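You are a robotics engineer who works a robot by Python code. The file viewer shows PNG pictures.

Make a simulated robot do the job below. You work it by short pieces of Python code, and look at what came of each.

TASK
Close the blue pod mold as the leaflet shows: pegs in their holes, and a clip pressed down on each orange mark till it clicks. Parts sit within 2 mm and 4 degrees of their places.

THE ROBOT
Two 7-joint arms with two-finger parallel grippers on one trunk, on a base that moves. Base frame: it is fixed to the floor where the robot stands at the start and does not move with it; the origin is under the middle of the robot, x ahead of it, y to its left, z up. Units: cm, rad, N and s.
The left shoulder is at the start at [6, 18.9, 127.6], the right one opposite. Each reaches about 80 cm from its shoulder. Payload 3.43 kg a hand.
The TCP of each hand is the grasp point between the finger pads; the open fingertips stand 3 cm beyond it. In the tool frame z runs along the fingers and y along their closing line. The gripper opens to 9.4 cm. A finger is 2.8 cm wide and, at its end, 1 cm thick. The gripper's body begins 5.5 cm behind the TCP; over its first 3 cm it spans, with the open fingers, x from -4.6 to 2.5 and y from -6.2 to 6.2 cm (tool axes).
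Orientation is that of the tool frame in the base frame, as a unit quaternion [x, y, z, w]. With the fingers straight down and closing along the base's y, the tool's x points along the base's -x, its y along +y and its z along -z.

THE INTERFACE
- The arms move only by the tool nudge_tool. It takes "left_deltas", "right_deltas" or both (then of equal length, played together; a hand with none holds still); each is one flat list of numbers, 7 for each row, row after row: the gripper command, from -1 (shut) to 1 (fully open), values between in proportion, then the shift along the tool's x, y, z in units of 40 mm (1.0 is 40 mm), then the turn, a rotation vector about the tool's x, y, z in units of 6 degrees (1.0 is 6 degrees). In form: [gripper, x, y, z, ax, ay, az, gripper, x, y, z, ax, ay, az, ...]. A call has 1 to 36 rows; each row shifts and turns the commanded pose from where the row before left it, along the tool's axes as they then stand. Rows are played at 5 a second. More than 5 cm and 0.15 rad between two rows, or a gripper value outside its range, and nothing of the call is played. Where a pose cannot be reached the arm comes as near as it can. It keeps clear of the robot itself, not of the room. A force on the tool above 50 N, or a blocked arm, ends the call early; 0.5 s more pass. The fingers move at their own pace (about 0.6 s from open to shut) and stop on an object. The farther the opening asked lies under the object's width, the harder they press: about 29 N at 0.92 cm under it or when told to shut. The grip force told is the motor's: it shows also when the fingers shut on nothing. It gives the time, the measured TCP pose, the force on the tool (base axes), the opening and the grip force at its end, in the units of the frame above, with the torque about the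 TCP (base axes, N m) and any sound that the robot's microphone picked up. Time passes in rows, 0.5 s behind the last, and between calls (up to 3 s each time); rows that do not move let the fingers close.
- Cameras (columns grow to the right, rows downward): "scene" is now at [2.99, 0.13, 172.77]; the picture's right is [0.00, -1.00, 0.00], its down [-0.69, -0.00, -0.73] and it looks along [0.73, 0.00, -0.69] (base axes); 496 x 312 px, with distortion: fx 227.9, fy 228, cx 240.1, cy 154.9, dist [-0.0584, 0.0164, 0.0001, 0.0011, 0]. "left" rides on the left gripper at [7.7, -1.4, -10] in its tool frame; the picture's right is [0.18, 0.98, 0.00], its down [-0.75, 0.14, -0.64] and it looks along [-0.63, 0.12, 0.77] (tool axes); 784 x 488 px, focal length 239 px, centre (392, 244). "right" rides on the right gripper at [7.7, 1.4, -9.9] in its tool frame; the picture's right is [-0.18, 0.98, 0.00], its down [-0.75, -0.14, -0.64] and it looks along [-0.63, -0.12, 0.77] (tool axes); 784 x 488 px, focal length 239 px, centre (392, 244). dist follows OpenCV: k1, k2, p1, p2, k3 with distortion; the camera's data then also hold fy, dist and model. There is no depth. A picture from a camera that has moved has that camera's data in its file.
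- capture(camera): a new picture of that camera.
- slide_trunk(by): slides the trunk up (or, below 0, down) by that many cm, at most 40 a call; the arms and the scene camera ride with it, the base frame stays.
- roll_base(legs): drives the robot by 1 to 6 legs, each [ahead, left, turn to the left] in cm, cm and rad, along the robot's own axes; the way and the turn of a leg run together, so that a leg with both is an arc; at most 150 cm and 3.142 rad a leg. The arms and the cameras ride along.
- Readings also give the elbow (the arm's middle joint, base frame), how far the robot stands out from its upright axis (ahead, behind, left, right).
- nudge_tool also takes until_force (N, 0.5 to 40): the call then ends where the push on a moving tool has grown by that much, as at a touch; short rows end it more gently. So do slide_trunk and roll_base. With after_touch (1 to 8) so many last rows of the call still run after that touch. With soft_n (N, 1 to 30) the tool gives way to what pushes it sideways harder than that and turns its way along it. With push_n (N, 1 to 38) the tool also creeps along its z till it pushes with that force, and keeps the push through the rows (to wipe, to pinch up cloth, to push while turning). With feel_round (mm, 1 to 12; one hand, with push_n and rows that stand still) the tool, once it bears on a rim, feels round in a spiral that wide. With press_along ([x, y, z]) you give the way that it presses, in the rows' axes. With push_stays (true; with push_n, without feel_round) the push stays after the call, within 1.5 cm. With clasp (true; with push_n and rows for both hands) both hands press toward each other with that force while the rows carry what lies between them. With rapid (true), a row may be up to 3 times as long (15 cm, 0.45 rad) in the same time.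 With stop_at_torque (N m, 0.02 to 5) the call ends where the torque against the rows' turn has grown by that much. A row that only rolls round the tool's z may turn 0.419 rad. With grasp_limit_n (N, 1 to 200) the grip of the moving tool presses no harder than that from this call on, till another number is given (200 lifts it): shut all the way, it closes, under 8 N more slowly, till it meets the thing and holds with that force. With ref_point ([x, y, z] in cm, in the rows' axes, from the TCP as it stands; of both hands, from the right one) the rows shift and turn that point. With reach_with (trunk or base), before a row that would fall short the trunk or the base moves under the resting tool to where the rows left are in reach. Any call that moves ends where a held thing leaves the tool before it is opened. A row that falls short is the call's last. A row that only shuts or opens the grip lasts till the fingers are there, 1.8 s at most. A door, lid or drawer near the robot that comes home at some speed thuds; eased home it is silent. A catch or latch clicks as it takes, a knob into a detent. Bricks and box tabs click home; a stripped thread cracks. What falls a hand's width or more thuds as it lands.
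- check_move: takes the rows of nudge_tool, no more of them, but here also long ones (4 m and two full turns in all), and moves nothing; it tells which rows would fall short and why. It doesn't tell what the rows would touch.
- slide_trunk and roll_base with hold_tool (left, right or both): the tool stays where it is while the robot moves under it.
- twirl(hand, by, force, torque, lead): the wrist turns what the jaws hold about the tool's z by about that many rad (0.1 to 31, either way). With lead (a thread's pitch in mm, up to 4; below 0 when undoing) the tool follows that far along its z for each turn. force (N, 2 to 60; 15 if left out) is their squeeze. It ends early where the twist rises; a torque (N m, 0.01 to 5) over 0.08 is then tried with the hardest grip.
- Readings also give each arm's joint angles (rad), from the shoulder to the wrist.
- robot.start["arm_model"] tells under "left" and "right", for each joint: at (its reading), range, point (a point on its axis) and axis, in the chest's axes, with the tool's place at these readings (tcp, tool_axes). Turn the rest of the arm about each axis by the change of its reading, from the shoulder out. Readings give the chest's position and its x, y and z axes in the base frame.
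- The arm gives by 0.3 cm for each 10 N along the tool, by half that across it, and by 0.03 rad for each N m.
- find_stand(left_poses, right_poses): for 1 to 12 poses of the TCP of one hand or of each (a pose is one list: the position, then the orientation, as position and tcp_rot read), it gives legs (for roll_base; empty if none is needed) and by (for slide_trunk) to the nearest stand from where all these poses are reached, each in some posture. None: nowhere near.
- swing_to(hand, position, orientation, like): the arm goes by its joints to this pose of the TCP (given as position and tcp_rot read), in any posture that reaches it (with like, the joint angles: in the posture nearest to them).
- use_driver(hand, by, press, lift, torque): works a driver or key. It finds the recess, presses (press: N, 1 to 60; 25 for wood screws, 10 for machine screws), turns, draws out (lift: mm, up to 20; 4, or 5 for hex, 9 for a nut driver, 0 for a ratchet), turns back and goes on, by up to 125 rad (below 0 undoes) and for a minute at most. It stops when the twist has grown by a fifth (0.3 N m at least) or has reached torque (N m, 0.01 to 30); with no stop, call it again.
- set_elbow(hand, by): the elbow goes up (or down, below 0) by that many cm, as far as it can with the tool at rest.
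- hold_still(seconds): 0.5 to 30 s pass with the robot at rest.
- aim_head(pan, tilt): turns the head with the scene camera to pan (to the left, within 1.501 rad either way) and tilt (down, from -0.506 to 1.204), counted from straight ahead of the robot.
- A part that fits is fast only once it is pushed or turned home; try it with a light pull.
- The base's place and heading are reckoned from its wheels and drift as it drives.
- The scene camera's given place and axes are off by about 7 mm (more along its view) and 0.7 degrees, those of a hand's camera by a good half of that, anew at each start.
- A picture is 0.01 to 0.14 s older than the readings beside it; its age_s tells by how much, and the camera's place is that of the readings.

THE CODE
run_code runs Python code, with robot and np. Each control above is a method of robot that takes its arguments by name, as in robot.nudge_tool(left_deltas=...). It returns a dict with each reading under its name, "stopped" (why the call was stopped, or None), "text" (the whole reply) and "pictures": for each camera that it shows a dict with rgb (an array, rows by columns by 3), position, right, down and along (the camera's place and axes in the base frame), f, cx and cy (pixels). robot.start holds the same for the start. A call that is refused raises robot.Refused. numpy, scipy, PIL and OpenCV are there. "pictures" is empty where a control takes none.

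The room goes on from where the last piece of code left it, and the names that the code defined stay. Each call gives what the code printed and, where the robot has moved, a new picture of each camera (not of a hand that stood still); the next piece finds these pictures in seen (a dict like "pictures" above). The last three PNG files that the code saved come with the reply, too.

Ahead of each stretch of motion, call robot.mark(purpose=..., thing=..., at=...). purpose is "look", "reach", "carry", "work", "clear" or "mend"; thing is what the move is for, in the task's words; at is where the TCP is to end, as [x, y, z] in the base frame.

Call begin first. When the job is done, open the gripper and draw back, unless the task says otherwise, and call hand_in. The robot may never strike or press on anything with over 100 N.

Request:
begin()

```text
The code runs in /workdir/runs/start0.
clock: 0.0
left_position: [32.35, 43.53, 114.89]
left_tcp_rot: [-0.001, 1.0, 0.001, 0.001]
left_wrist_force: [0.8, -0.6, 0.2]
left_wrist_torque: [0.03, 0.02, 0.0]
left_opening: 9.41
left_gripper_force: 0.0
left_joint angles: [0.75, 0.302, 0.251, 1.908, 0.0, 0.681, -0.749]
left_elbow: [17.66, 29.63, 154.32]
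right_position: [30.96, -16.13, 119.15]
right_tcp_rot: [0.0, 1.0, 0.0, 0.0]
right_wrist_force: [-0.1, -0.4, -0.4]
right_wrist_torque: [-0.03, -0.01, 0.03]
right_opening: 9.4
right_gripper_force: 0.1
right_joint angles: [-0.106, -0.059, 0.236, 2.281, 0.0, 0.684, 0.106]
right_elbow: [11.0, -18.48, 158.5]
trunk travel left (down, up): [-84.8, 14.2]
robot x, y, heading: [-0.37, 0.07, -0.004]
stands out: [37.7, 23.0, 49.5, 26.0]
chest position: [0.11, 0.02, 127.56]
chest axes: [[1.0, 0.0, -0.0008], [0.0, 1.0, -0.0007], [0.0008, 0.0007, 1.0]]
head pan, tilt: [0.002, 0.757]
at 0 s; pictures: scene, right, left
```

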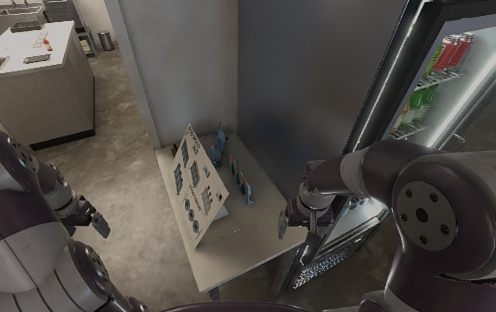

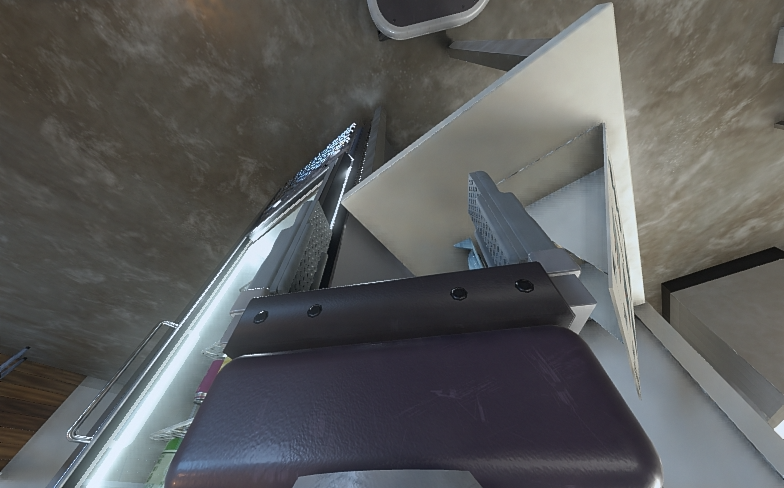

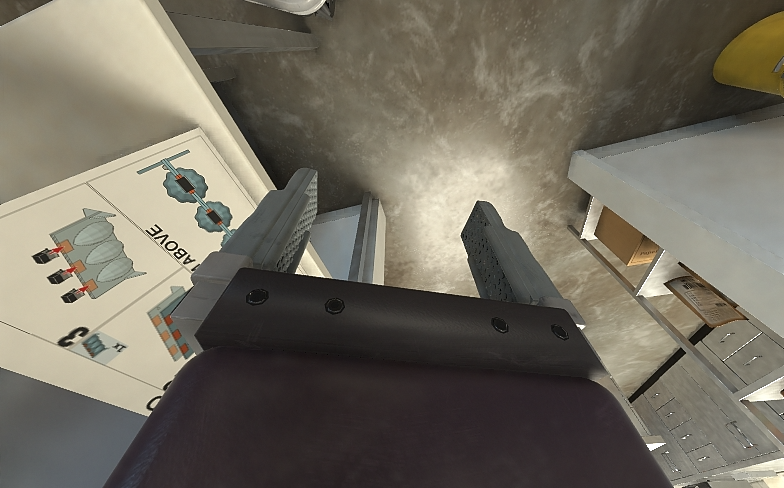

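```python
from PIL import Image
import cv2
print(robot.start.keys())
P=robot.start['pictures']
for k,v in P.items():
    print(k,{a:b for a,b in v.items() if a!='rgb'})
def save(p,name,box=None,s=4):
    im=Image.fromarray(p['rgb'])
    if box: im=im.crop(box)
    im=im.resize((int(im.width*s),int(im.height*s)),Image.BICUBIC)
    im.save(name)
save(P['scene'],'a.png',(140,100,320,300),6)
save(P['left'],'b.png',(0,100,330,440),3)
save(P['scene'],'c.png',None,3)
print(robot.start['arm_model'])
```

```text
dict_keys(['stopped', 'text', 'clock', 'left_position', 'left_tcp_rot', 'left_wrist_force', 'left_wrist_torque', 'left_opening', 'left_gripper_force', 'left_joint angles', 'left_elbow', 'right_position', 'right_tcp_rot', 'right_wrist_force', 'right_wrist_torque', 'right_opening', 'right_gripper_force', 'right_joint angles', 'right_elbow', 'trunk travel left (down, up)', 'robot x, y, heading', 'stands out', 'chest position', 'chest axes', 'head pan, tilt', 'pictures', 'arm_model'])
scene {'position': array([2.9900e+00, 1.3000e-01, 1.7277e+02]), 'right': array([ 1.1e-03, -1.0e+00,  7.0e-04]), 'down': array([-0.6874, -0.0013, -0.7263]), 'along': array([ 7.263e-01,  3.000e-04, -6.874e-01]), 'f': 227.9, 'cx': 240.1, 'cy': 154.9, 'fy': 228.0, 'dist': array([-0.0584,  0.0164,  0.0001,  0.0011,  0.    ]), 'model': 'radial', 'age_s': 0.052}
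right {'position': array([ 23.3 , -14.73, 128.99]), 'right': array([ 1.844e-01,  9.828e-01, -3.000e-04]), 'down': array([ 0.7536, -0.1412,  0.6419]), 'along': array([ 0.6309, -0.1186, -0.7667]), 'f': 238.6, 'cx': 392.0, 'cy': 244.0, 'age_s': 0.034}
left {'position': array([ 24.51,  41.78, 124.95]), 'right': array([-0.1847,  0.9828,  0.    ]), 'down': array([0.7542, 0.1417, 0.6412]), 'along': array([ 0.6302,  0.1184, -0.7673]), 'f': 238.6, 'cx': 392.0, 'cy': 244.0, 'age_s': 0.045}
{'left': {'at': [0.74997, 0.30194, 0.2515, 1.90799, -0.00087, 0.67998, -0.7491], 'range': [[-2.25147, 2.25147], [-0.31416, 2.70526], [-0.45379, 1.65806], [0.03491, 2.56563], [-2.86234, 2.86234], [-2.00713, 0.95993], [-3.00197, 3.00197]], 'point': [[5.91, 18.8, -9.94], [5.9, 18.79, 0.06], [9.34, 22.0, 15.22], [17.6, 29.68, 26.92], [23.56, 35.24, 22.38], [32.03, 43.13, 8.1], [32.04, 43.14, 1.1]], 'axis': [[-0.0008, -0.0007, 1.0], [-0.6816, 0.7317, 0.0], [-0.6816, 0.7317, 0.0], [-0.6816, 0.7317, 0.0], [-0.4609, -0.4293, 0.7767], [-0.6811, 0.7322, 0.0005], [-0.0007, -0.0014, 1.0]], 'slides': [False, False, False, False, False, False, False], 'tcp': [32.05, 43.16, -12.4], 'tool_axes': [[-1.0, -0.0002, -0.0007], [-0.0002, 1.0, 0.0014], [0.0007, 0.0014, -1.0]]}, 'right': {'at': [-0.10612, -0.05917, 0.23527, 2.28062, 0.0, 0.68487, 0.10612], 'range': [[-2.25147, 2.25147], [-0.31416, 2.70526], [-0.45379, 1.65806], [0.03491, 2.56563], [-2.86234, 2.86234], [-2.00713, 0.95993], [-3.00197, 3.00197]], 'point': [[5.91, -18.97, -9.97], [5.9, -18.98, 0.03], [4.95, -19.09, 15.88], [11.1, -18.44, 30.91], [19.22, -17.57, 26.4], [30.8, -16.33, 12.17], [30.81, -16.33, 5.17]], 'axis': [[0.0008, 0.0007, -1.0], [-0.106, 0.9944, 0.0006], [-0.106, 0.9944, 0.0006], [-0.106, 0.9944, 0.0006], [0.6296, 0.0676, -0.774], [-0.106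, 0.9944, 0.0006], [0.0008, 0.0007, -1.0]], 'slides': [False, False, False, False, False, False, False], 'tcp': [30.82, -16.32, -8.33], 'tool_axes': [[-1.0, -0.0001, -0.0008], [-0.0001, 1.0, 0.0007], [0.0008, 0.0007, -1.0]]}}
at 0 s; pictures: a.png, b.png, c.png
```

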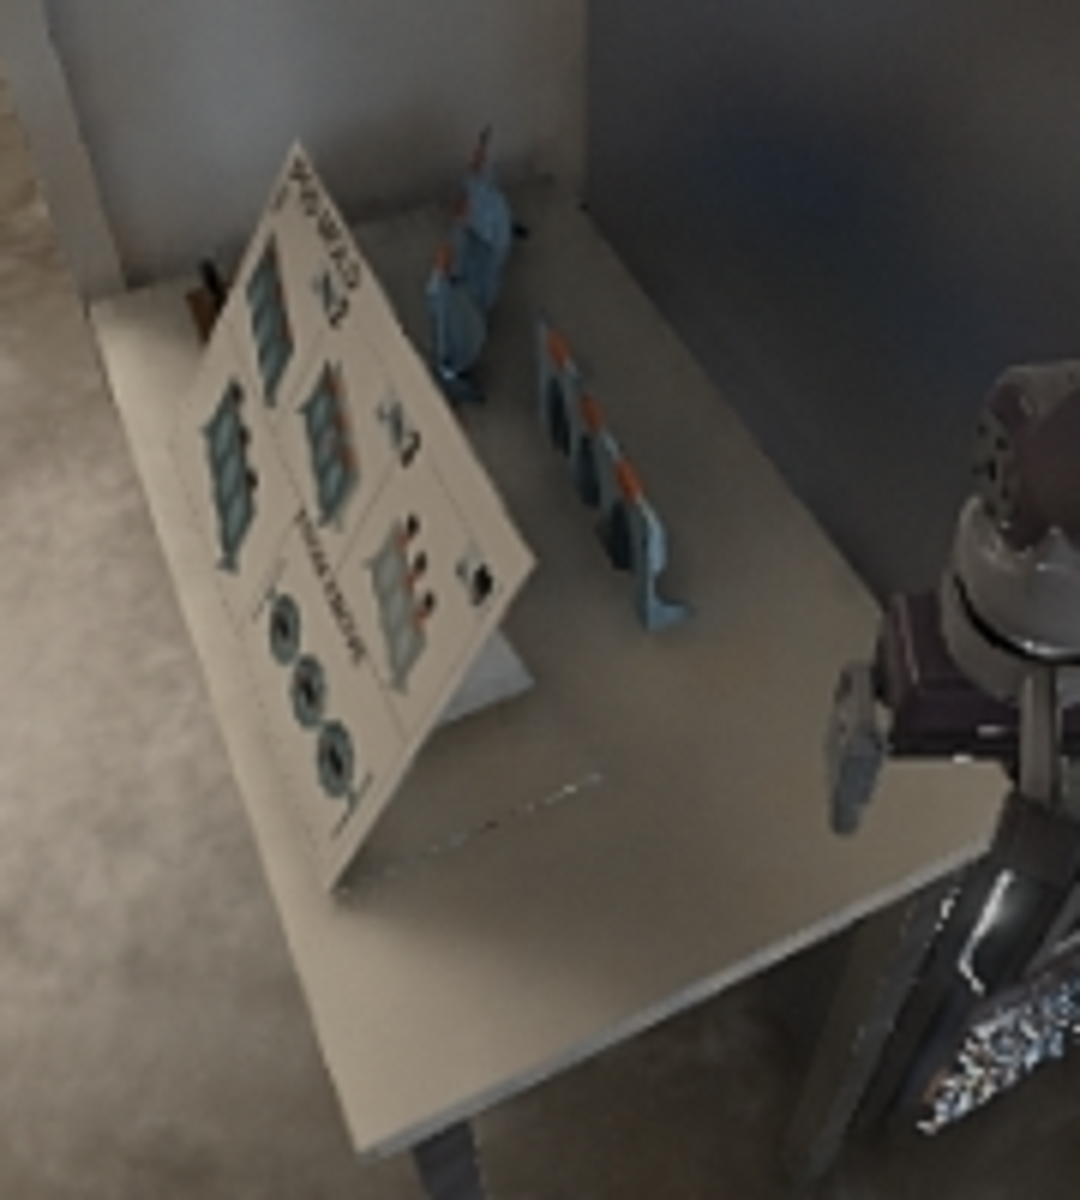

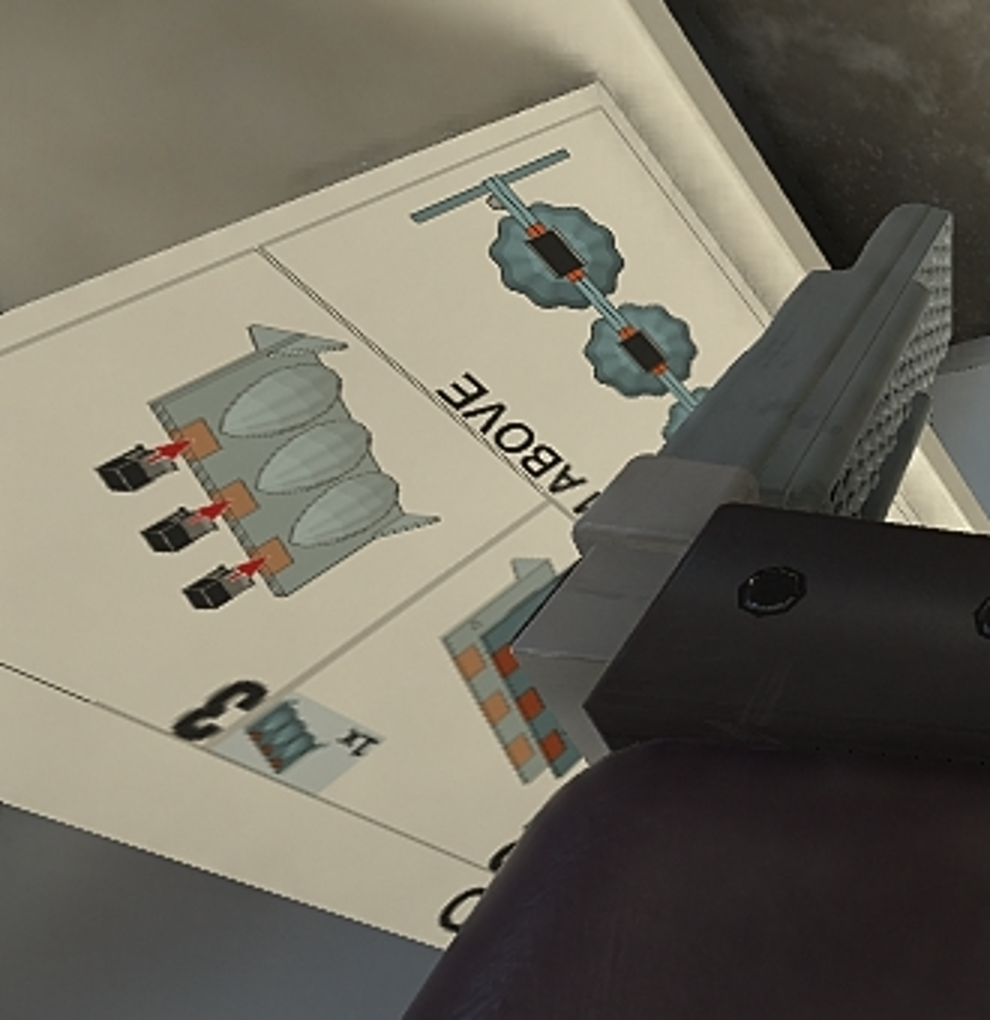

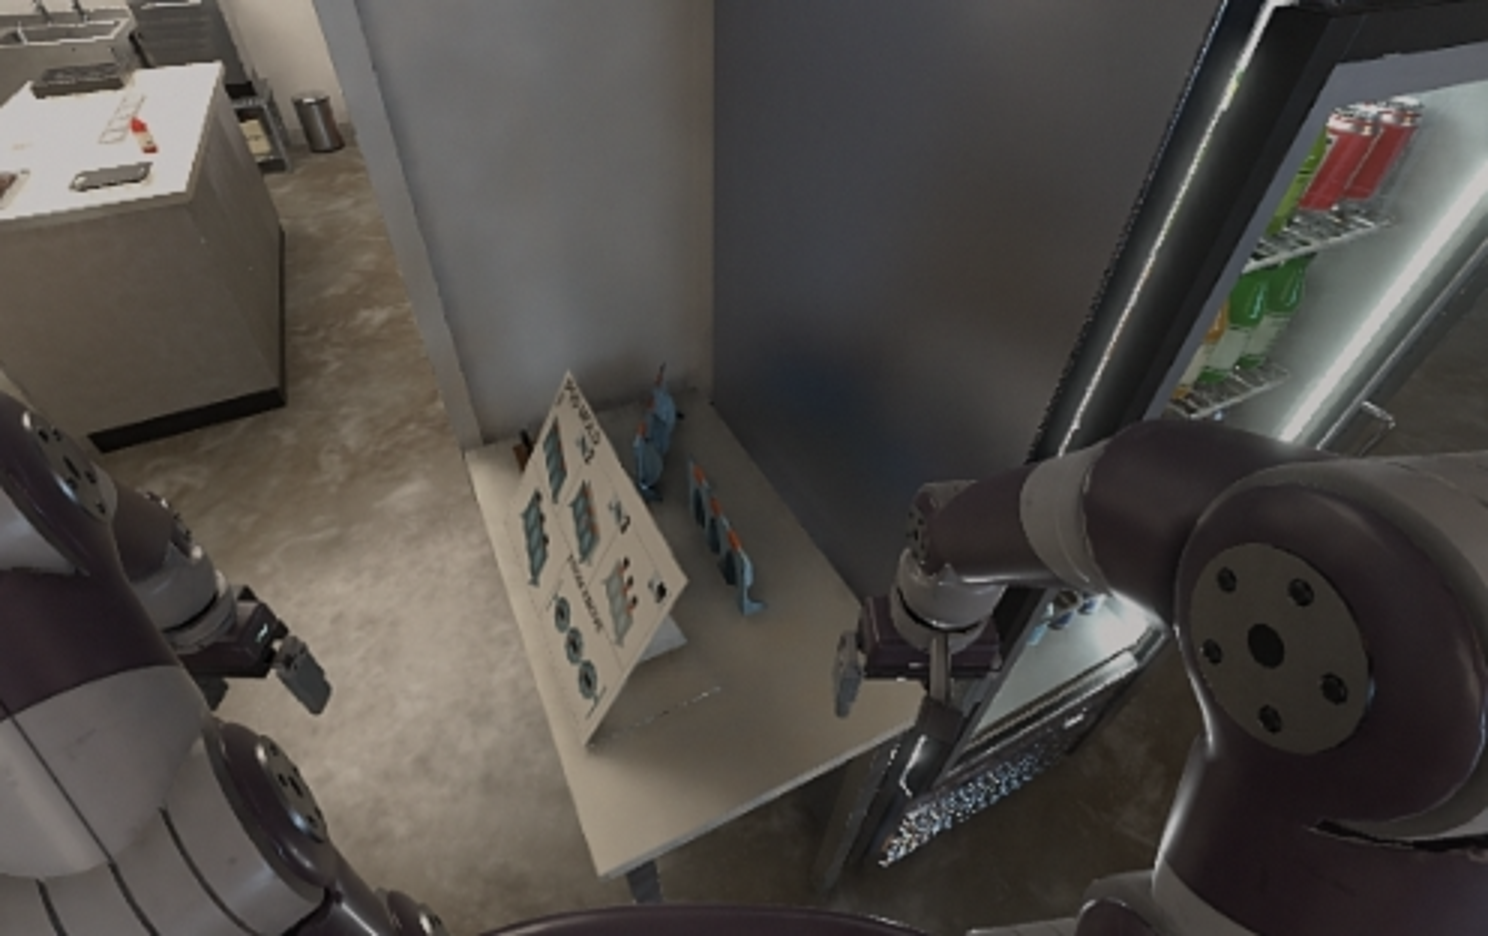

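```python
def ray(p,u,v):
    if 'dist' in p:
        K=np.array([[p['f'],0,p['cx']],[0,p['fy'],p['cy']],[0,0,1]])
        x,y=cv2.undistortPoints(np.array([[[u,v]]],float),K,np.array(p['dist']))[0,0]
    else:
        x=(u-p['cx'])/p['f']; y=(v-p['cy'])/p['f']
    d=np.array(p['along'])+x*np.array(p['right'])+y*np.array(p['down'])
    return np.array(p['position']),d/np.linalg.norm(d)
def proj(p,X):
    X=np.atleast_2d(np.array(X,float))-p['position']
    c=np.stack([X@p['right'],X@p['down'],X@p['along']],1)
    if 'dist' in p:
        K=np.array([[p['f'],0,p['cx']],[0,p['fy'],p['cy']],[0,0,1]])
        return cv2.projectPoints(c,np.zeros(3),np.zeros(3),K,np.array(p['dist']))[0][:,0]
    return np.stack([p['cx']+p['f']*c[:,0]/c[:,2],p['cy']+p['f']*c[:,1]/c[:,2]],1)
def tri(obs):
    A=np.zeros((3,3));b=np.zeros(3);R=[]
    for p,u,v in obs:
        o,d=ray(p,u,v);M=np.eye(3)-np.outer(d,d);A+=M;b+=M@o;R.append((o,M))
    X=np.linalg.solve(A,b)
    return X.round(2),[round(float(np.linalg.norm(M@(X-o))),2) for o,M in R]
def onz(p,u,v,z):
    o,d=ray(p,u,v);return (o+d*(z-o[2])/d[2]).round(2)
S,Rr,L=P['scene'],P['right'],P['left']
print('corner',tri([(S,140+360/6,100+1152/6),(Rr,611,3)]))
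print('leaf bottom corner',tri([(S,140+332/6,100+890/6),(Rr,605,123),(L,598/3,100+80/3)]))
print('leaf top corner',tri([(S,140+535/6,100+560/6),(Rr,640,398)]))
save(Rr,'a.png',(320,0,700,420),3)
```

```text
corner (array([25.2 , 13.36, 86.86]), [0.85, 0.85])
leaf bottom corner (array([39.15, 16.6 , 88.48]), [1.36, 0.59, 0.83])
leaf top corner (array([ 43.71,   1.08, 121.96]), [2.9, 2.9])
at 0 s; pictures: a.png
```

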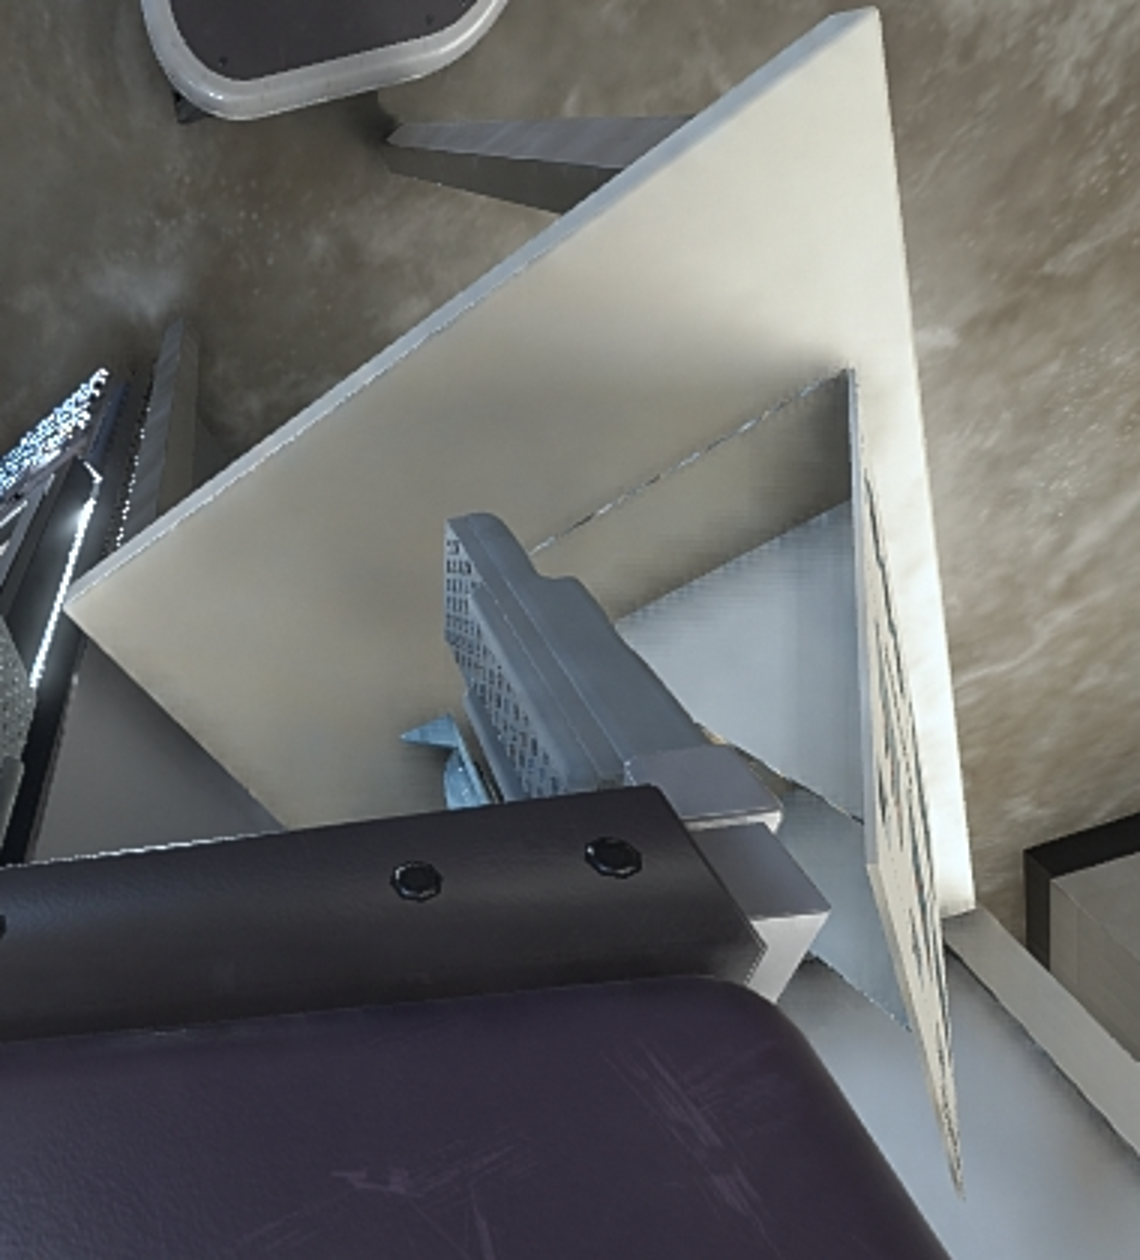

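```python
print('leaf top near corner',tri([(S,140+535/6,100+560/6),(Rr,320+868/3,866/3)]))
print('leaf top far corner',tri([(S,140+297/6,100+140/6),(Rr,320+963/3,1197/3)]))
print('far left table corner',tri([(S,140+90/6,100+305/6),(Rr,320+975/3,908/3)]))
print('foot tip',tri([(S,140+693/6,100+612/6),(Rr,320+400/3,737/3)]))
z=87
for n,(u,v) in dict(near=(360,1152),farleft=(90,305),farright=(583,203),edge=(880,600),redge=(985,835),foot=(650,630),foottip=(693,612),foot2=(455,402),foot2tip=(485,395),foot2far=(527,232),holder=(200,340)).items():
    print(n,onz(S,140+u/6,100+v/6,z))
print('right corner',onz(Rr,320+65/3,605/3,z))
# rectified top view
def topview(p,x0,x1,y0,y1,z,s=10):
    xs=np.arange(x1,x0,-1/s);ys=np.arange(y1,y0,-1/s)
    X,Y=np.meshgrid(xs,ys,indexing='ij')
    uv=proj(p,np.stack([X.ravel(),Y.ravel(),np.full(X.size,z)],1)).astype(np.float32)
    return cv2.remap(p['rgb'],uv[:,0].reshape(X.shape),uv[:,1].reshape(X.shape),cv2.INTER_CUBIC)
Image.fromarray(topview(S,10,130,-50,60,87,8)).save('a.png')
Image.fromarray(topview(S,0,330,-100,250,0,3)).save('b.png')
```

```text
leaf top near corner (array([ 47.41,   3.93, 112.97]), [0.56, 0.56])
leaf top far corner (array([ 85.93,  23.36, 112.83]), [0.81, 0.81])
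far left table corner (array([97.22, 49.11, 85.46]), [1.02, 1.02])
foot tip (array([65.22, -6.87, 82.83]), [0.46, 0.46])
near [25.97 13.73 87.  ]
farleft [96.86 48.09 87.  ]
farright [112.21   1.97  87.  ]
edge [ 63.85 -21.02  87.  ]
redge [ 45.01 -25.3   87.  ]
foot [61.18 -3.53 87.  ]
foottip [62.78 -6.8  87.  ]
foot2 [84.46 12.75 87.  ]
foot2tip [85.31 10.21 87.  ]
foot2far [107.58   7.45  87.  ]
holder [92.15 36.63 87.  ]
right corner [ 45.15 -29.08  87.  ]
at 0 s; pictures: a.png, b.png
```

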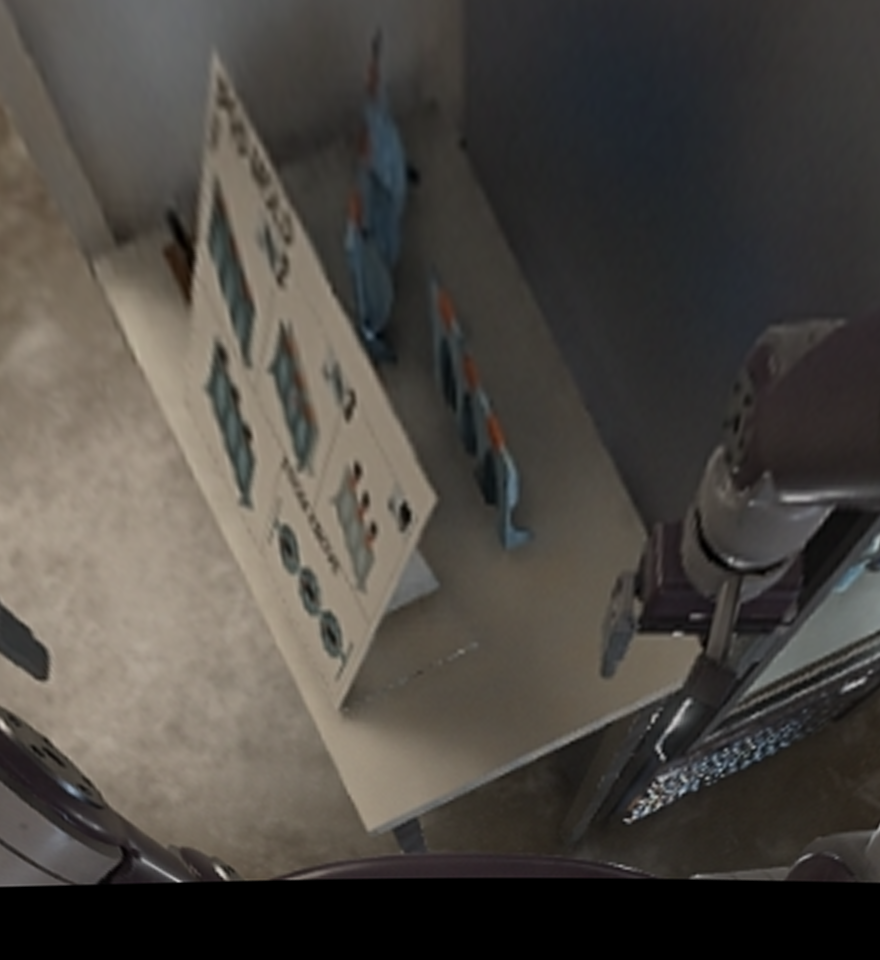

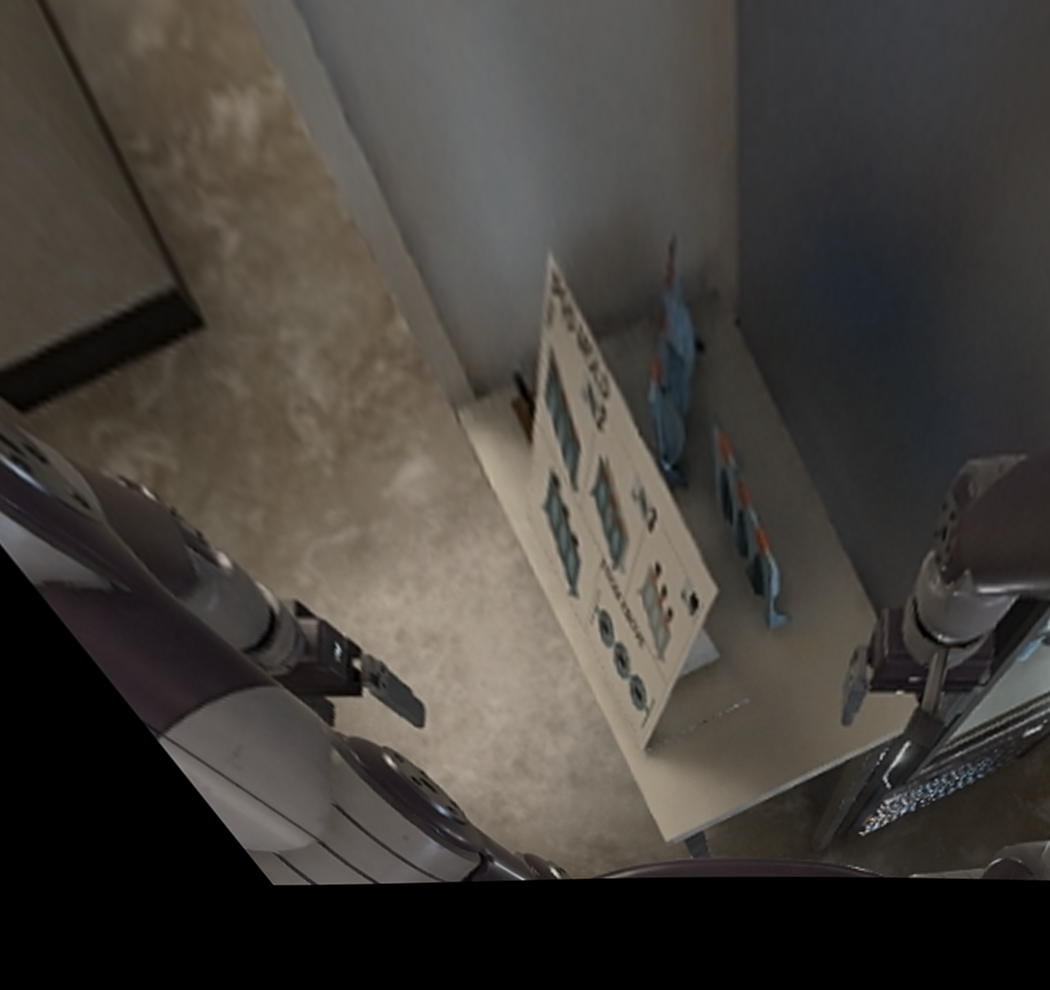

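```python
robot.mark(purpose="look",thing="free floor beside the table",at=[32.35,43.53,114.89])
r=robot.aim_head(pan=1.1,tilt=0.85)
print(r['text'])
S2=robot.capture(camera='scene')['pictures']['scene']
save(S2,'a.png',None,3)
for z in (80,90,100): print(onz(L,570,152,z),onz(L,784,105,z),onz(L,784,325,z))
```

```text
clock: 1.7
left_position: [32.34, 43.52, 114.9]
left_tcp_rot: [-0.001, 1.0, 0.001, 0.0]
left_wrist_force: [0.7, -0.1, 0.4]
left_wrist_torque: [0.02, 0.01, 0.03]
left_opening: 9.41
left_gripper_force: 0.1
left_joint angles: [0.75, 0.302, 0.251, 1.908, 0.0, 0.681, -0.749]
left_elbow: [17.66, 29.63, 154.32]
right_position: [30.96, -16.1, 119.14]
right_tcp_rot: [0.0, 1.0, 0.0, -0.001]
right_wrist_force: [-0.8, -0.2, 0.5]
right_wrist_torque: [0.0, 0.03, -0.01]
right_opening: 9.4
right_gripper_force: 0.0
right_joint angles: [-0.108, -0.058, 0.236, 2.279, -0.002, 0.686, 0.108]
right_elbow: [11.34, -18.62, 158.29]
trunk travel left (down, up): [-84.8, 14.2]
robot x, y, heading: [-0.37, 0.07, -0.004]
stands out: [37.7, 23.0, 49.5, 26.0]
chest position: [0.11, 0.03, 127.56]
chest axes: [[1.0, 0.0, -0.0008], [0.0, 1.0, -0.0008], [0.0008, 0.0008, 1.0]]
head pan, tilt: [1.098, 0.85]
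[33.44 77.09 80.  ] [ 20.07 106.81  80.  ] [ 72.17 187.45  80.  ]
[31.46 69.23 90.  ] [21.06 92.34 90.  ] [ 61.57 155.04  90.  ]
[ 29.47  61.38 100.  ] [ 22.05  77.88 100.  ] [ 50.97 122.64 100.  ]
at 2 s; pictures: scene, a.png
```

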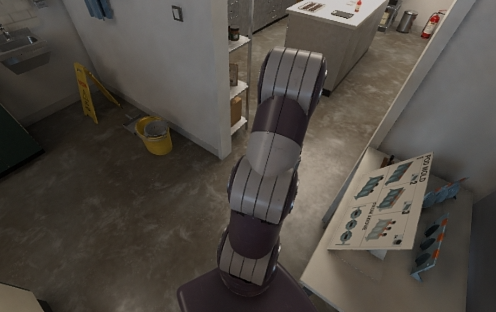

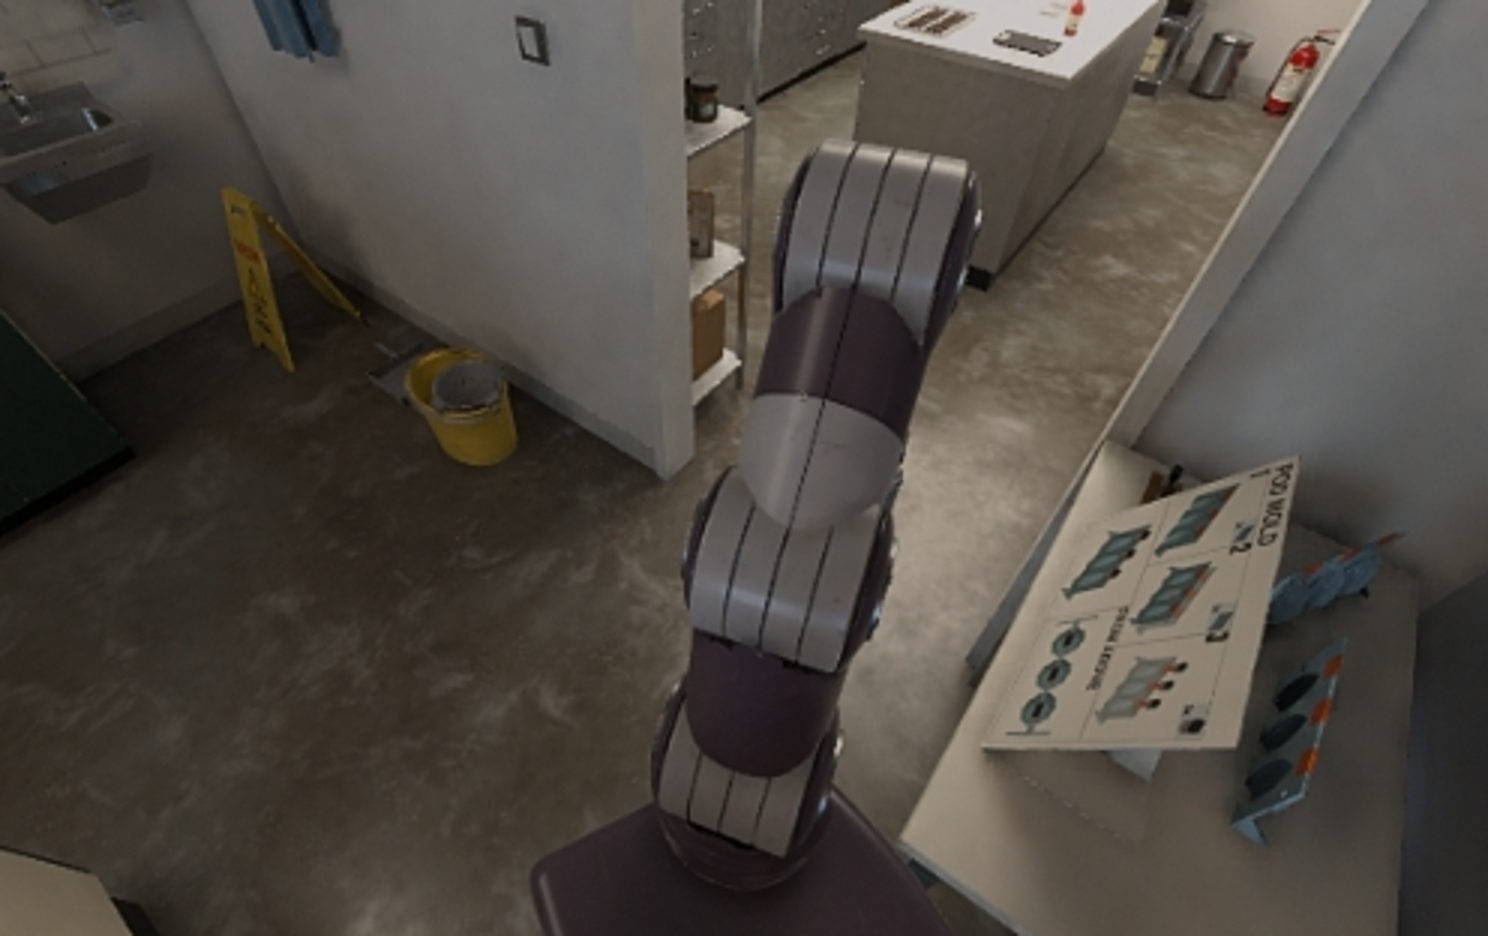

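```python
for n,(u,v) in dict(wallend=(665,478),wallend2=(692,458),bucket=(480,465),green=(132,455),door_r=(968,670)).items():
    print(n,onz(S2,u/3,v/3,0))
print('wall end',tri([(S2,665/3,478/3),(L,570,152)]))
print('tbl2',onz(S2,100/3,878/3,85))
print(S2['position'])
print('near',onz(S2,900/3,840/3,86),'farleft',onz(S2,1108/3,442/3,86),'farright',onz(S2,1420/3,580/3,86))
print('corner',tri([(S,140+360/6,100+1152/6),(Rr,611,3),(S2,900/3,840/3)]))
save(S2,'a.png',(310,135,480,295),7)
Image.fromarray(topview(S2,10,130,-50,60,86,8)).save('b.png')
```

```text
wallend [ 47.8  144.97   0.  ]
wallend2 [ 59.53 148.88   0.  ]
bucket [ -5.53 178.7    0.  ]
green [-116.05  240.65    0.  ]
door_r [92.26 46.74  0.  ]
wall end (array([ 52.96, 156.87, -18.21]), [2.08, 2.08])
tbl2 [-59.22  51.96  85.  ]
[ -2.06   7.57 171.97]
near [24.53 14.53 86.  ] farleft [95.1  48.44 86.  ] farright [115.86   5.79  86.  ]
corner (array([25.2 , 14.15, 85.37]), [1.18, 0.75, 0.63])
at 2 s; pictures: a.png, b.png
```

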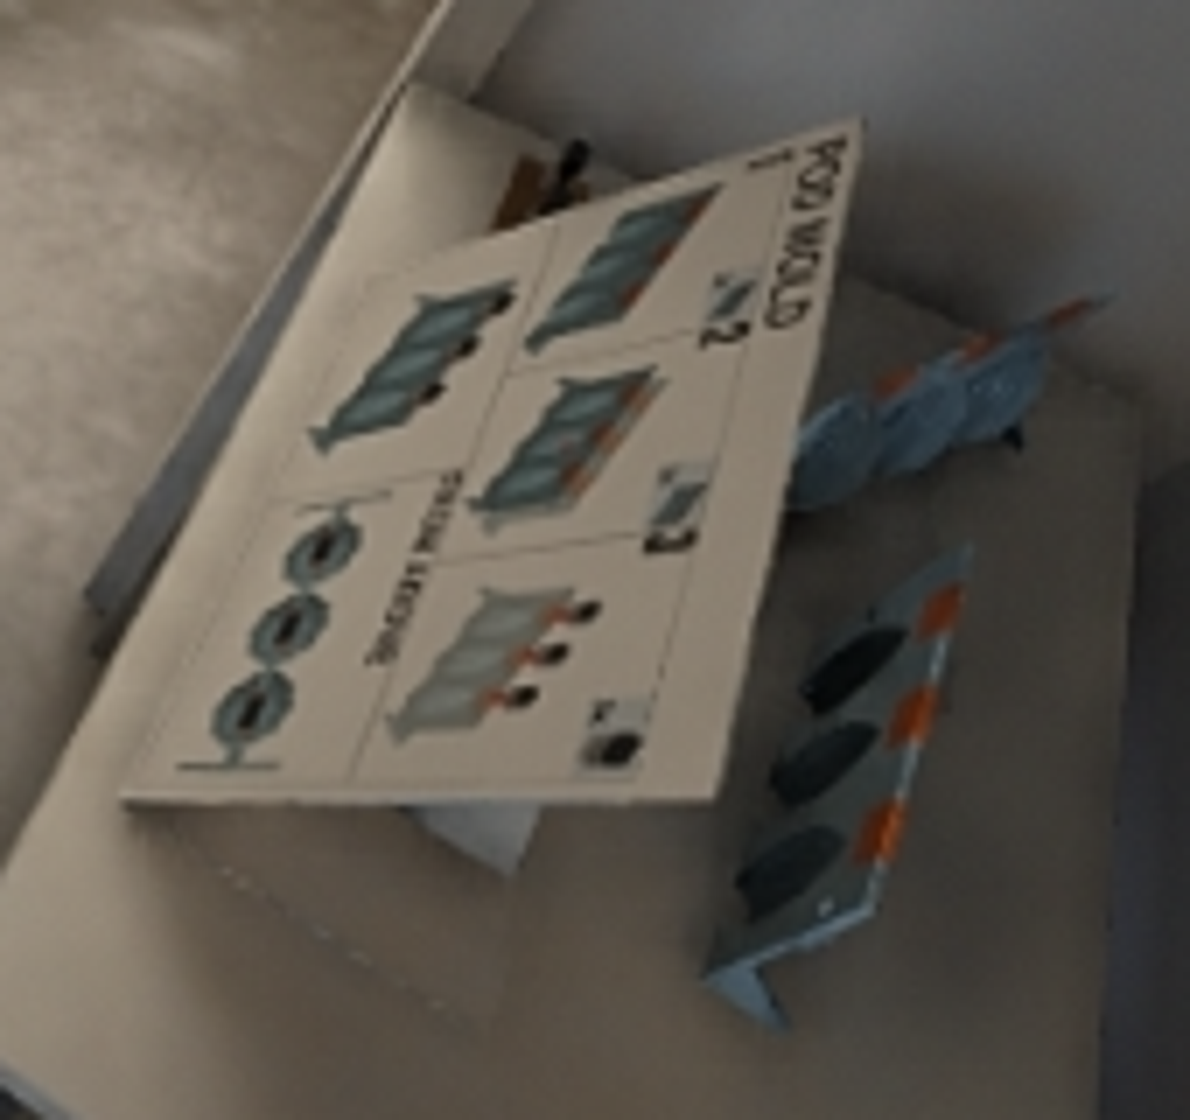

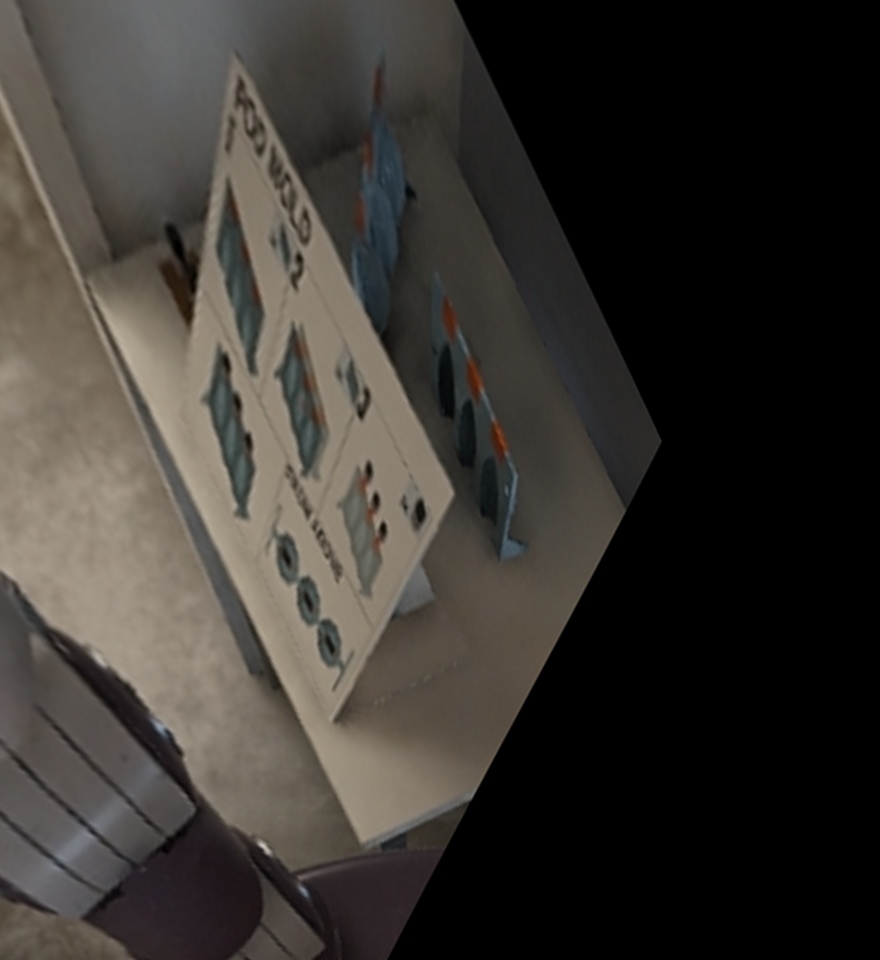

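```python
for z in (0,10,20,30):
    print(z,[onz(Rr,320+u/3,v/3,z)[:2] for u,v in ((142,0),(175,85),(235,118),(420,80),(505,0))])
print('wheel',onz(Rr,320+180/3,120/3,0))
print('leg foot',onz(Rr,320+390/3,140/3,0),onz(Rr,320+390/3,168/3,0),onz(Rr,320+402/3,124/3,0), onz(L,315,48,0))
print('leg2 foot',onz(Rr,320+180/3,322/3,0))
for z in (0,10,20,30):
    print(z,[onz(L,u,v,z)[:2] for u,v in ((255,0),(305,14),(325,0))])
save(L,'a.png',(100,0,450,300),3)
def loc(X):
    d=np.array(X[:2])-[25.2,14.2];a=np.radians(25.8)
    return np.round([d@[np.cos(a),np.sin(a)],d@[np.sin(a),-np.cos(a)]],1)
z=85
for n,(u,v) in dict(Afoot=(703,975),Atip=(790,1025),Btip=(1020,450),holder=(528,155),plate=(490,1025),rib=(515,875),lb=(122,800),fr=(1142,400),fl=(415,85)).items():
    X=onz(S2,310+u/7,135+v/7,z);print(n,X,loc(X))
```

```text
0 [array([  8.9, -21.6]), array([ 17.47, -19.26]), array([ 22.26, -11.93]), array([23.02, 12.96]), array([17.38, 23.57])]
10 [array([ 10.02, -21.07]), array([ 17.93, -18.91]), array([ 22.34, -12.15]), array([23.04, 10.81]), array([17.84, 20.6 ])]
20 [array([ 11.14, -20.54]), array([ 18.38, -18.55]), array([ 22.42, -12.36]), array([23.06,  8.67]), array([18.3 , 17.63])]
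30 [array([ 12.25, -20.  ]), array([ 18.83, -18.2 ]), array([ 22.5 , -12.58]), array([23.08,  6.52]), array([18.76, 14.66])]
wheel [ 21.07 -19.37   0.  ]
leg foot [28.51  8.84  0.  ] [31.61  8.74  0.  ] [27.11 10.51  0.  ] [31.29 11.35  0.  ]
leg2 foot [ 44.9  -24.64   0.  ]
0 [array([ 21.44, -10.1 ]), array([21.85,  7.82]), array([16.68, 15.22])]
10 [array([21.68, -5.95]), array([22.06, 10.54]), array([17.3 , 17.35])]
20 [array([21.93, -1.79]), array([22.28, 13.25]), array([17.93, 19.47])]
30 [array([22.17,  2.36]), array([22.49, 15.97]), array([18.56, 21.6 ])]
Afoot [60.89 -2.64 85.  ] [24.8 30.7]
Atip [62.77 -6.29 85.  ] [24.9 34.8]
Btip [106.62   7.83  85.  ] [70.5 41.2]
holder [98.35 40.1  85.  ] [77.1  8.5]
plate [49.31  0.99 85.  ] [16.  22.4]
rib [56.25  5.45 85.  ] [24.1 21.4]
lb [40.39 18.38 85.  ] [15.5  2.8]
fr [117.83   6.17  85.  ] [79.9 47.5]
fl [96.32 49.03 85.  ] [79.2 -0.4]
at 2 s; pictures: a.png
```

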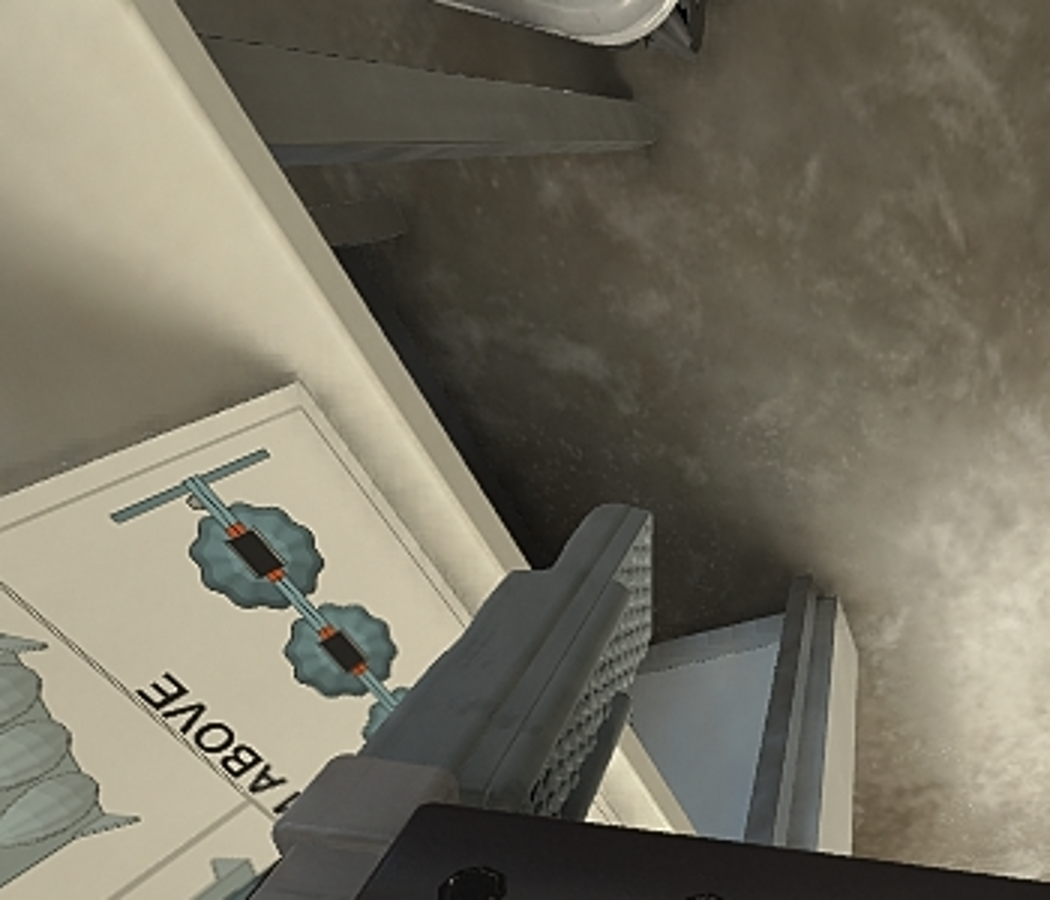

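```python
from scipy.spatial.transform import Rotation as Rot, Slerp
last=r
def pose(h,r=None):
    r=r or last
    return np.array(r[h+'_position'],float),Rot.from_quat(r[h+'_tcp_rot'])
def g_of(cm): return float(np.clip(cm/9.4*2-1,-1,1))
def rows_from(p0,R0,poses,grips):
    out=[]
    for (p,R),g in zip(poses,grips):
        d=R0.inv().apply(p-p0)/4.0
        a=(R0.inv()*R).as_rotvec()/np.radians(6)
        out+= [float(g)]+[float(x) for x in d]+[float(x) for x in a]
        p0,R0=p,R
    return out
def line(p0,R0,p1,R1,n,ease=True):
    t=np.arange(1,n+1)/n
    if ease: t=0.5*t+0.5*(3*t**2-2*t**3)
    rv=(R0.inv()*R1).as_rotvec()
    return [(p0+(np.array(p1)-p0)*s,R0*Rot.from_rotvec(rv*s)) for s in t]
def brief(r):
    global last
    last=r
    for k in ('stopped','left_position','left_tcp_rot','left_wrist_force','left_wrist_torque','left_opening','left_gripper_force','left_joint angles','right_position','right_tcp_rot','right_wrist_force','right_wrist_torque','right_opening','right_gripper_force','right_joint angles','robot x, y, heading','chest position'):
        if k in r: print(k,r[k])
    known=('clock','left_','right_','trunk travel','robot x','stands out','chest','head pan')
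    for l in r['text'].split('\n'):
        if not l.startswith(known): print('>>',l)
p0,R0=pose('left')
robot.mark(purpose="reach",thing="blue pod mold",at=[29,17,119])
ps=line(p0,R0,[29,17,119],R0,9)
brief(robot.nudge_tool(left_deltas=rows_from(p0,R0,ps,[1]*9)))
robot.mark(purpose="reach",thing="blue pod mold",at=[76,52,132])
brief(robot.slide_trunk(by=13))
brief(robot.roll_base(legs=[[-2,25,0],[19.2,68.7,-1.117]]))
brief(robot.aim_head(pan=0.0,tilt=1.0))
```

```text
stopped None
left_position [28.98, 16.79, 119.37]
left_tcp_rot [0.0, 1.0, 0.003, 0.0]
left_wrist_force [0.2, 0.3, 0.2]
left_wrist_torque [-0.04, 0.01, -0.03]
left_opening 9.41
left_gripper_force 0.0
left_joint angles [-0.098, -0.147, 0.269, 2.327, -0.009, 0.691, 0.105]
right_position [30.99, -16.22, 119.17]
right_tcp_rot [0.0, 1.0, 0.0, -0.001]
right_wrist_force [0.3, 0.5, 0.0]
right_wrist_torque [-0.03, 0.01, 0.01]
right_opening 9.4
right_gripper_force 0.0
right_joint angles [-0.108, -0.058, 0.236, 2.279, -0.002, 0.686, 0.108]
robot x, y, heading [-0.37, 0.07, -0.004]
chest position [-0.05, 0.01, 127.49]
>> left joints allow a turn about the tool's z of: [2.967, -2.793]
stopped None
left_position [28.99, 16.71, 132.32]
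left_tcp_rot [0.0, 1.0, 0.0, -0.001]
left_wrist_force [-0.6, -0.1, -0.3]
left_wrist_torque [0.0, 0.0, 0.0]
left_opening 9.41
left_gripper_force 0.0
left_joint angles [-0.096, -0.136, 0.26, 2.332, 0.0, 0.688, 0.096]
right_position [31.03, -16.15, 131.92]
right_tcp_rot [0.0, 1.0, 0.0, -0.001]
right_wrist_force [-0.1, -0.1, -0.1]
right_wrist_torque [0.01, -0.02, 0.01]
right_opening 9.4
right_gripper_force 0.1
right_joint angles [-0.106, -0.059, 0.241, 2.278, -0.002, 0.682, 0.106]
robot x, y, heading [-0.37, 0.07, -0.004]
chest position [0.02, -0.01, 140.62]
stopped None
left_position [74.17, 54.39, 132.45]
left_tcp_rot [0.498, 0.867, 0.0, 0.0]
left_wrist_force [0.2, -0.3, -0.8]
left_wrist_torque [0.0, -0.04, -0.03]
left_opening 9.41
left_gripper_force 0.1
left_joint angles [-0.094, -0.138, 0.26, 2.332, 0.0, 0.689, 0.094]
right_position [46.69, 36.0, 132.1]
right_tcp_rot [0.498, 0.867, 0.0, -0.001]
right_wrist_force [0.7, -0.1, -0.1]
right_wrist_torque [-0.01, 0.0, 0.0]
right_opening 9.4
right_gripper_force 0.1
right_joint angles [-0.106, -0.059, 0.239, 2.278, -0.002, 0.686, 0.106]
robot x, y, heading [45.17, 71.27, -1.042]
chest position [45.13, 70.9, 140.52]
>> cut short: leg 2
stopped None
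left_position [74.31, 54.22, 132.35]
left_tcp_rot [0.498, 0.867, 0.0, -0.001]
left_wrist_force [0.8, -0.8, 0.3]
left_wrist_torque [0.03, 0.03, 0.0]
left_opening 9.41
left_gripper_force 0.1
left_joint angles [-0.094, -0.138, 0.26, 2.332, 0.0, 0.689, 0.094]
right_position [46.86, 36.09, 132.18]
right_tcp_rot [0.498, 0.867, 0.0, -0.001]
right_wrist_force [0.3, -0.2, 0.1]
right_wrist_torque [0.0, 0.02, 0.0]
right_opening 9.4
right_gripper_force 0.0
right_joint angles [-0.106, -0.059, 0.239, 2.278, -0.002, 0.686, 0.106]
robot x, y, heading [45.17, 71.28, -1.042]
chest position [45.15, 70.93, 140.7]
at 13 s; pictures: scene, right, left
```

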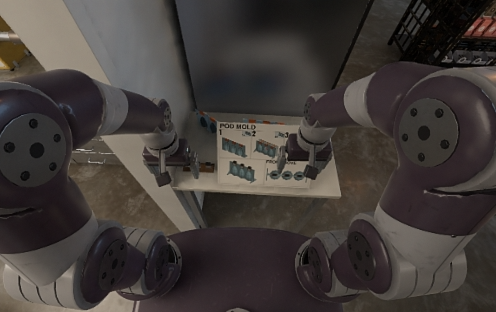

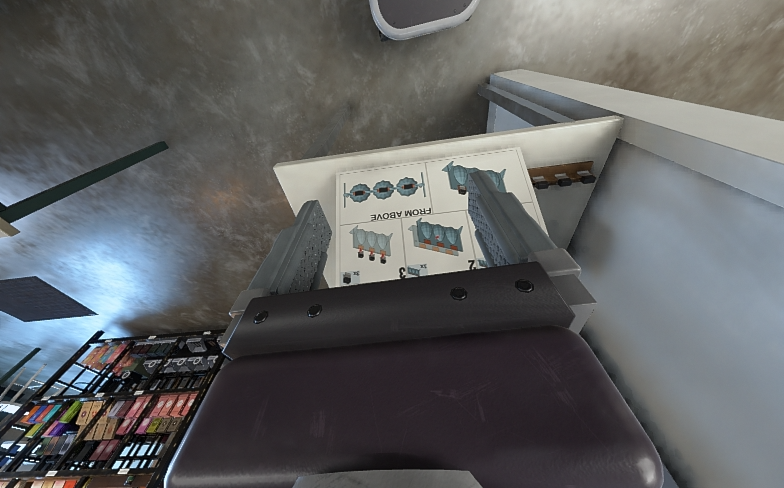

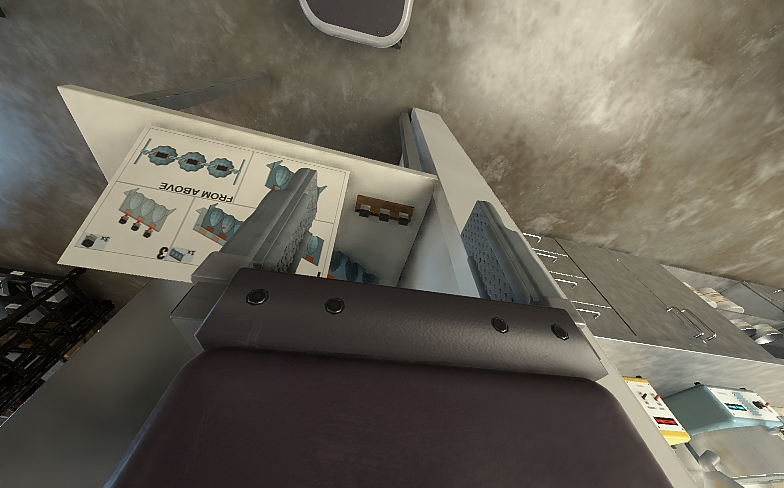

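```python
V1=dict(seen)
S,Rr,L=V1['scene'],V1['right'],V1['left']
save(S,'a.png',(165,100,345,205),8)
Image.fromarray(Rr['rgb']).crop((320,130,620,300)).rotate(180).resize((1500,850),Image.BICUBIC).save('b.png')
Image.fromarray(L['rgb']).crop((50,110,440,300)).rotate(180).resize((1560,760),Image.BICUBIC).save('c.png')
print('near',tri([(S,340.5,195.5),(Rr,274,166),(L,57,86)]))
print('far',tri([(S,172,187.5),(Rr,622,119),(L,438,180)]))
```

```text
near (array([26.7 , 14.81, 90.22]), [0.96, 0.37, 0.71])
far (array([95.42, 47.99, 85.6 ]), [0.97, 0.88, 0.1])
at 13 s; pictures: a.png, b.png, c.png
```

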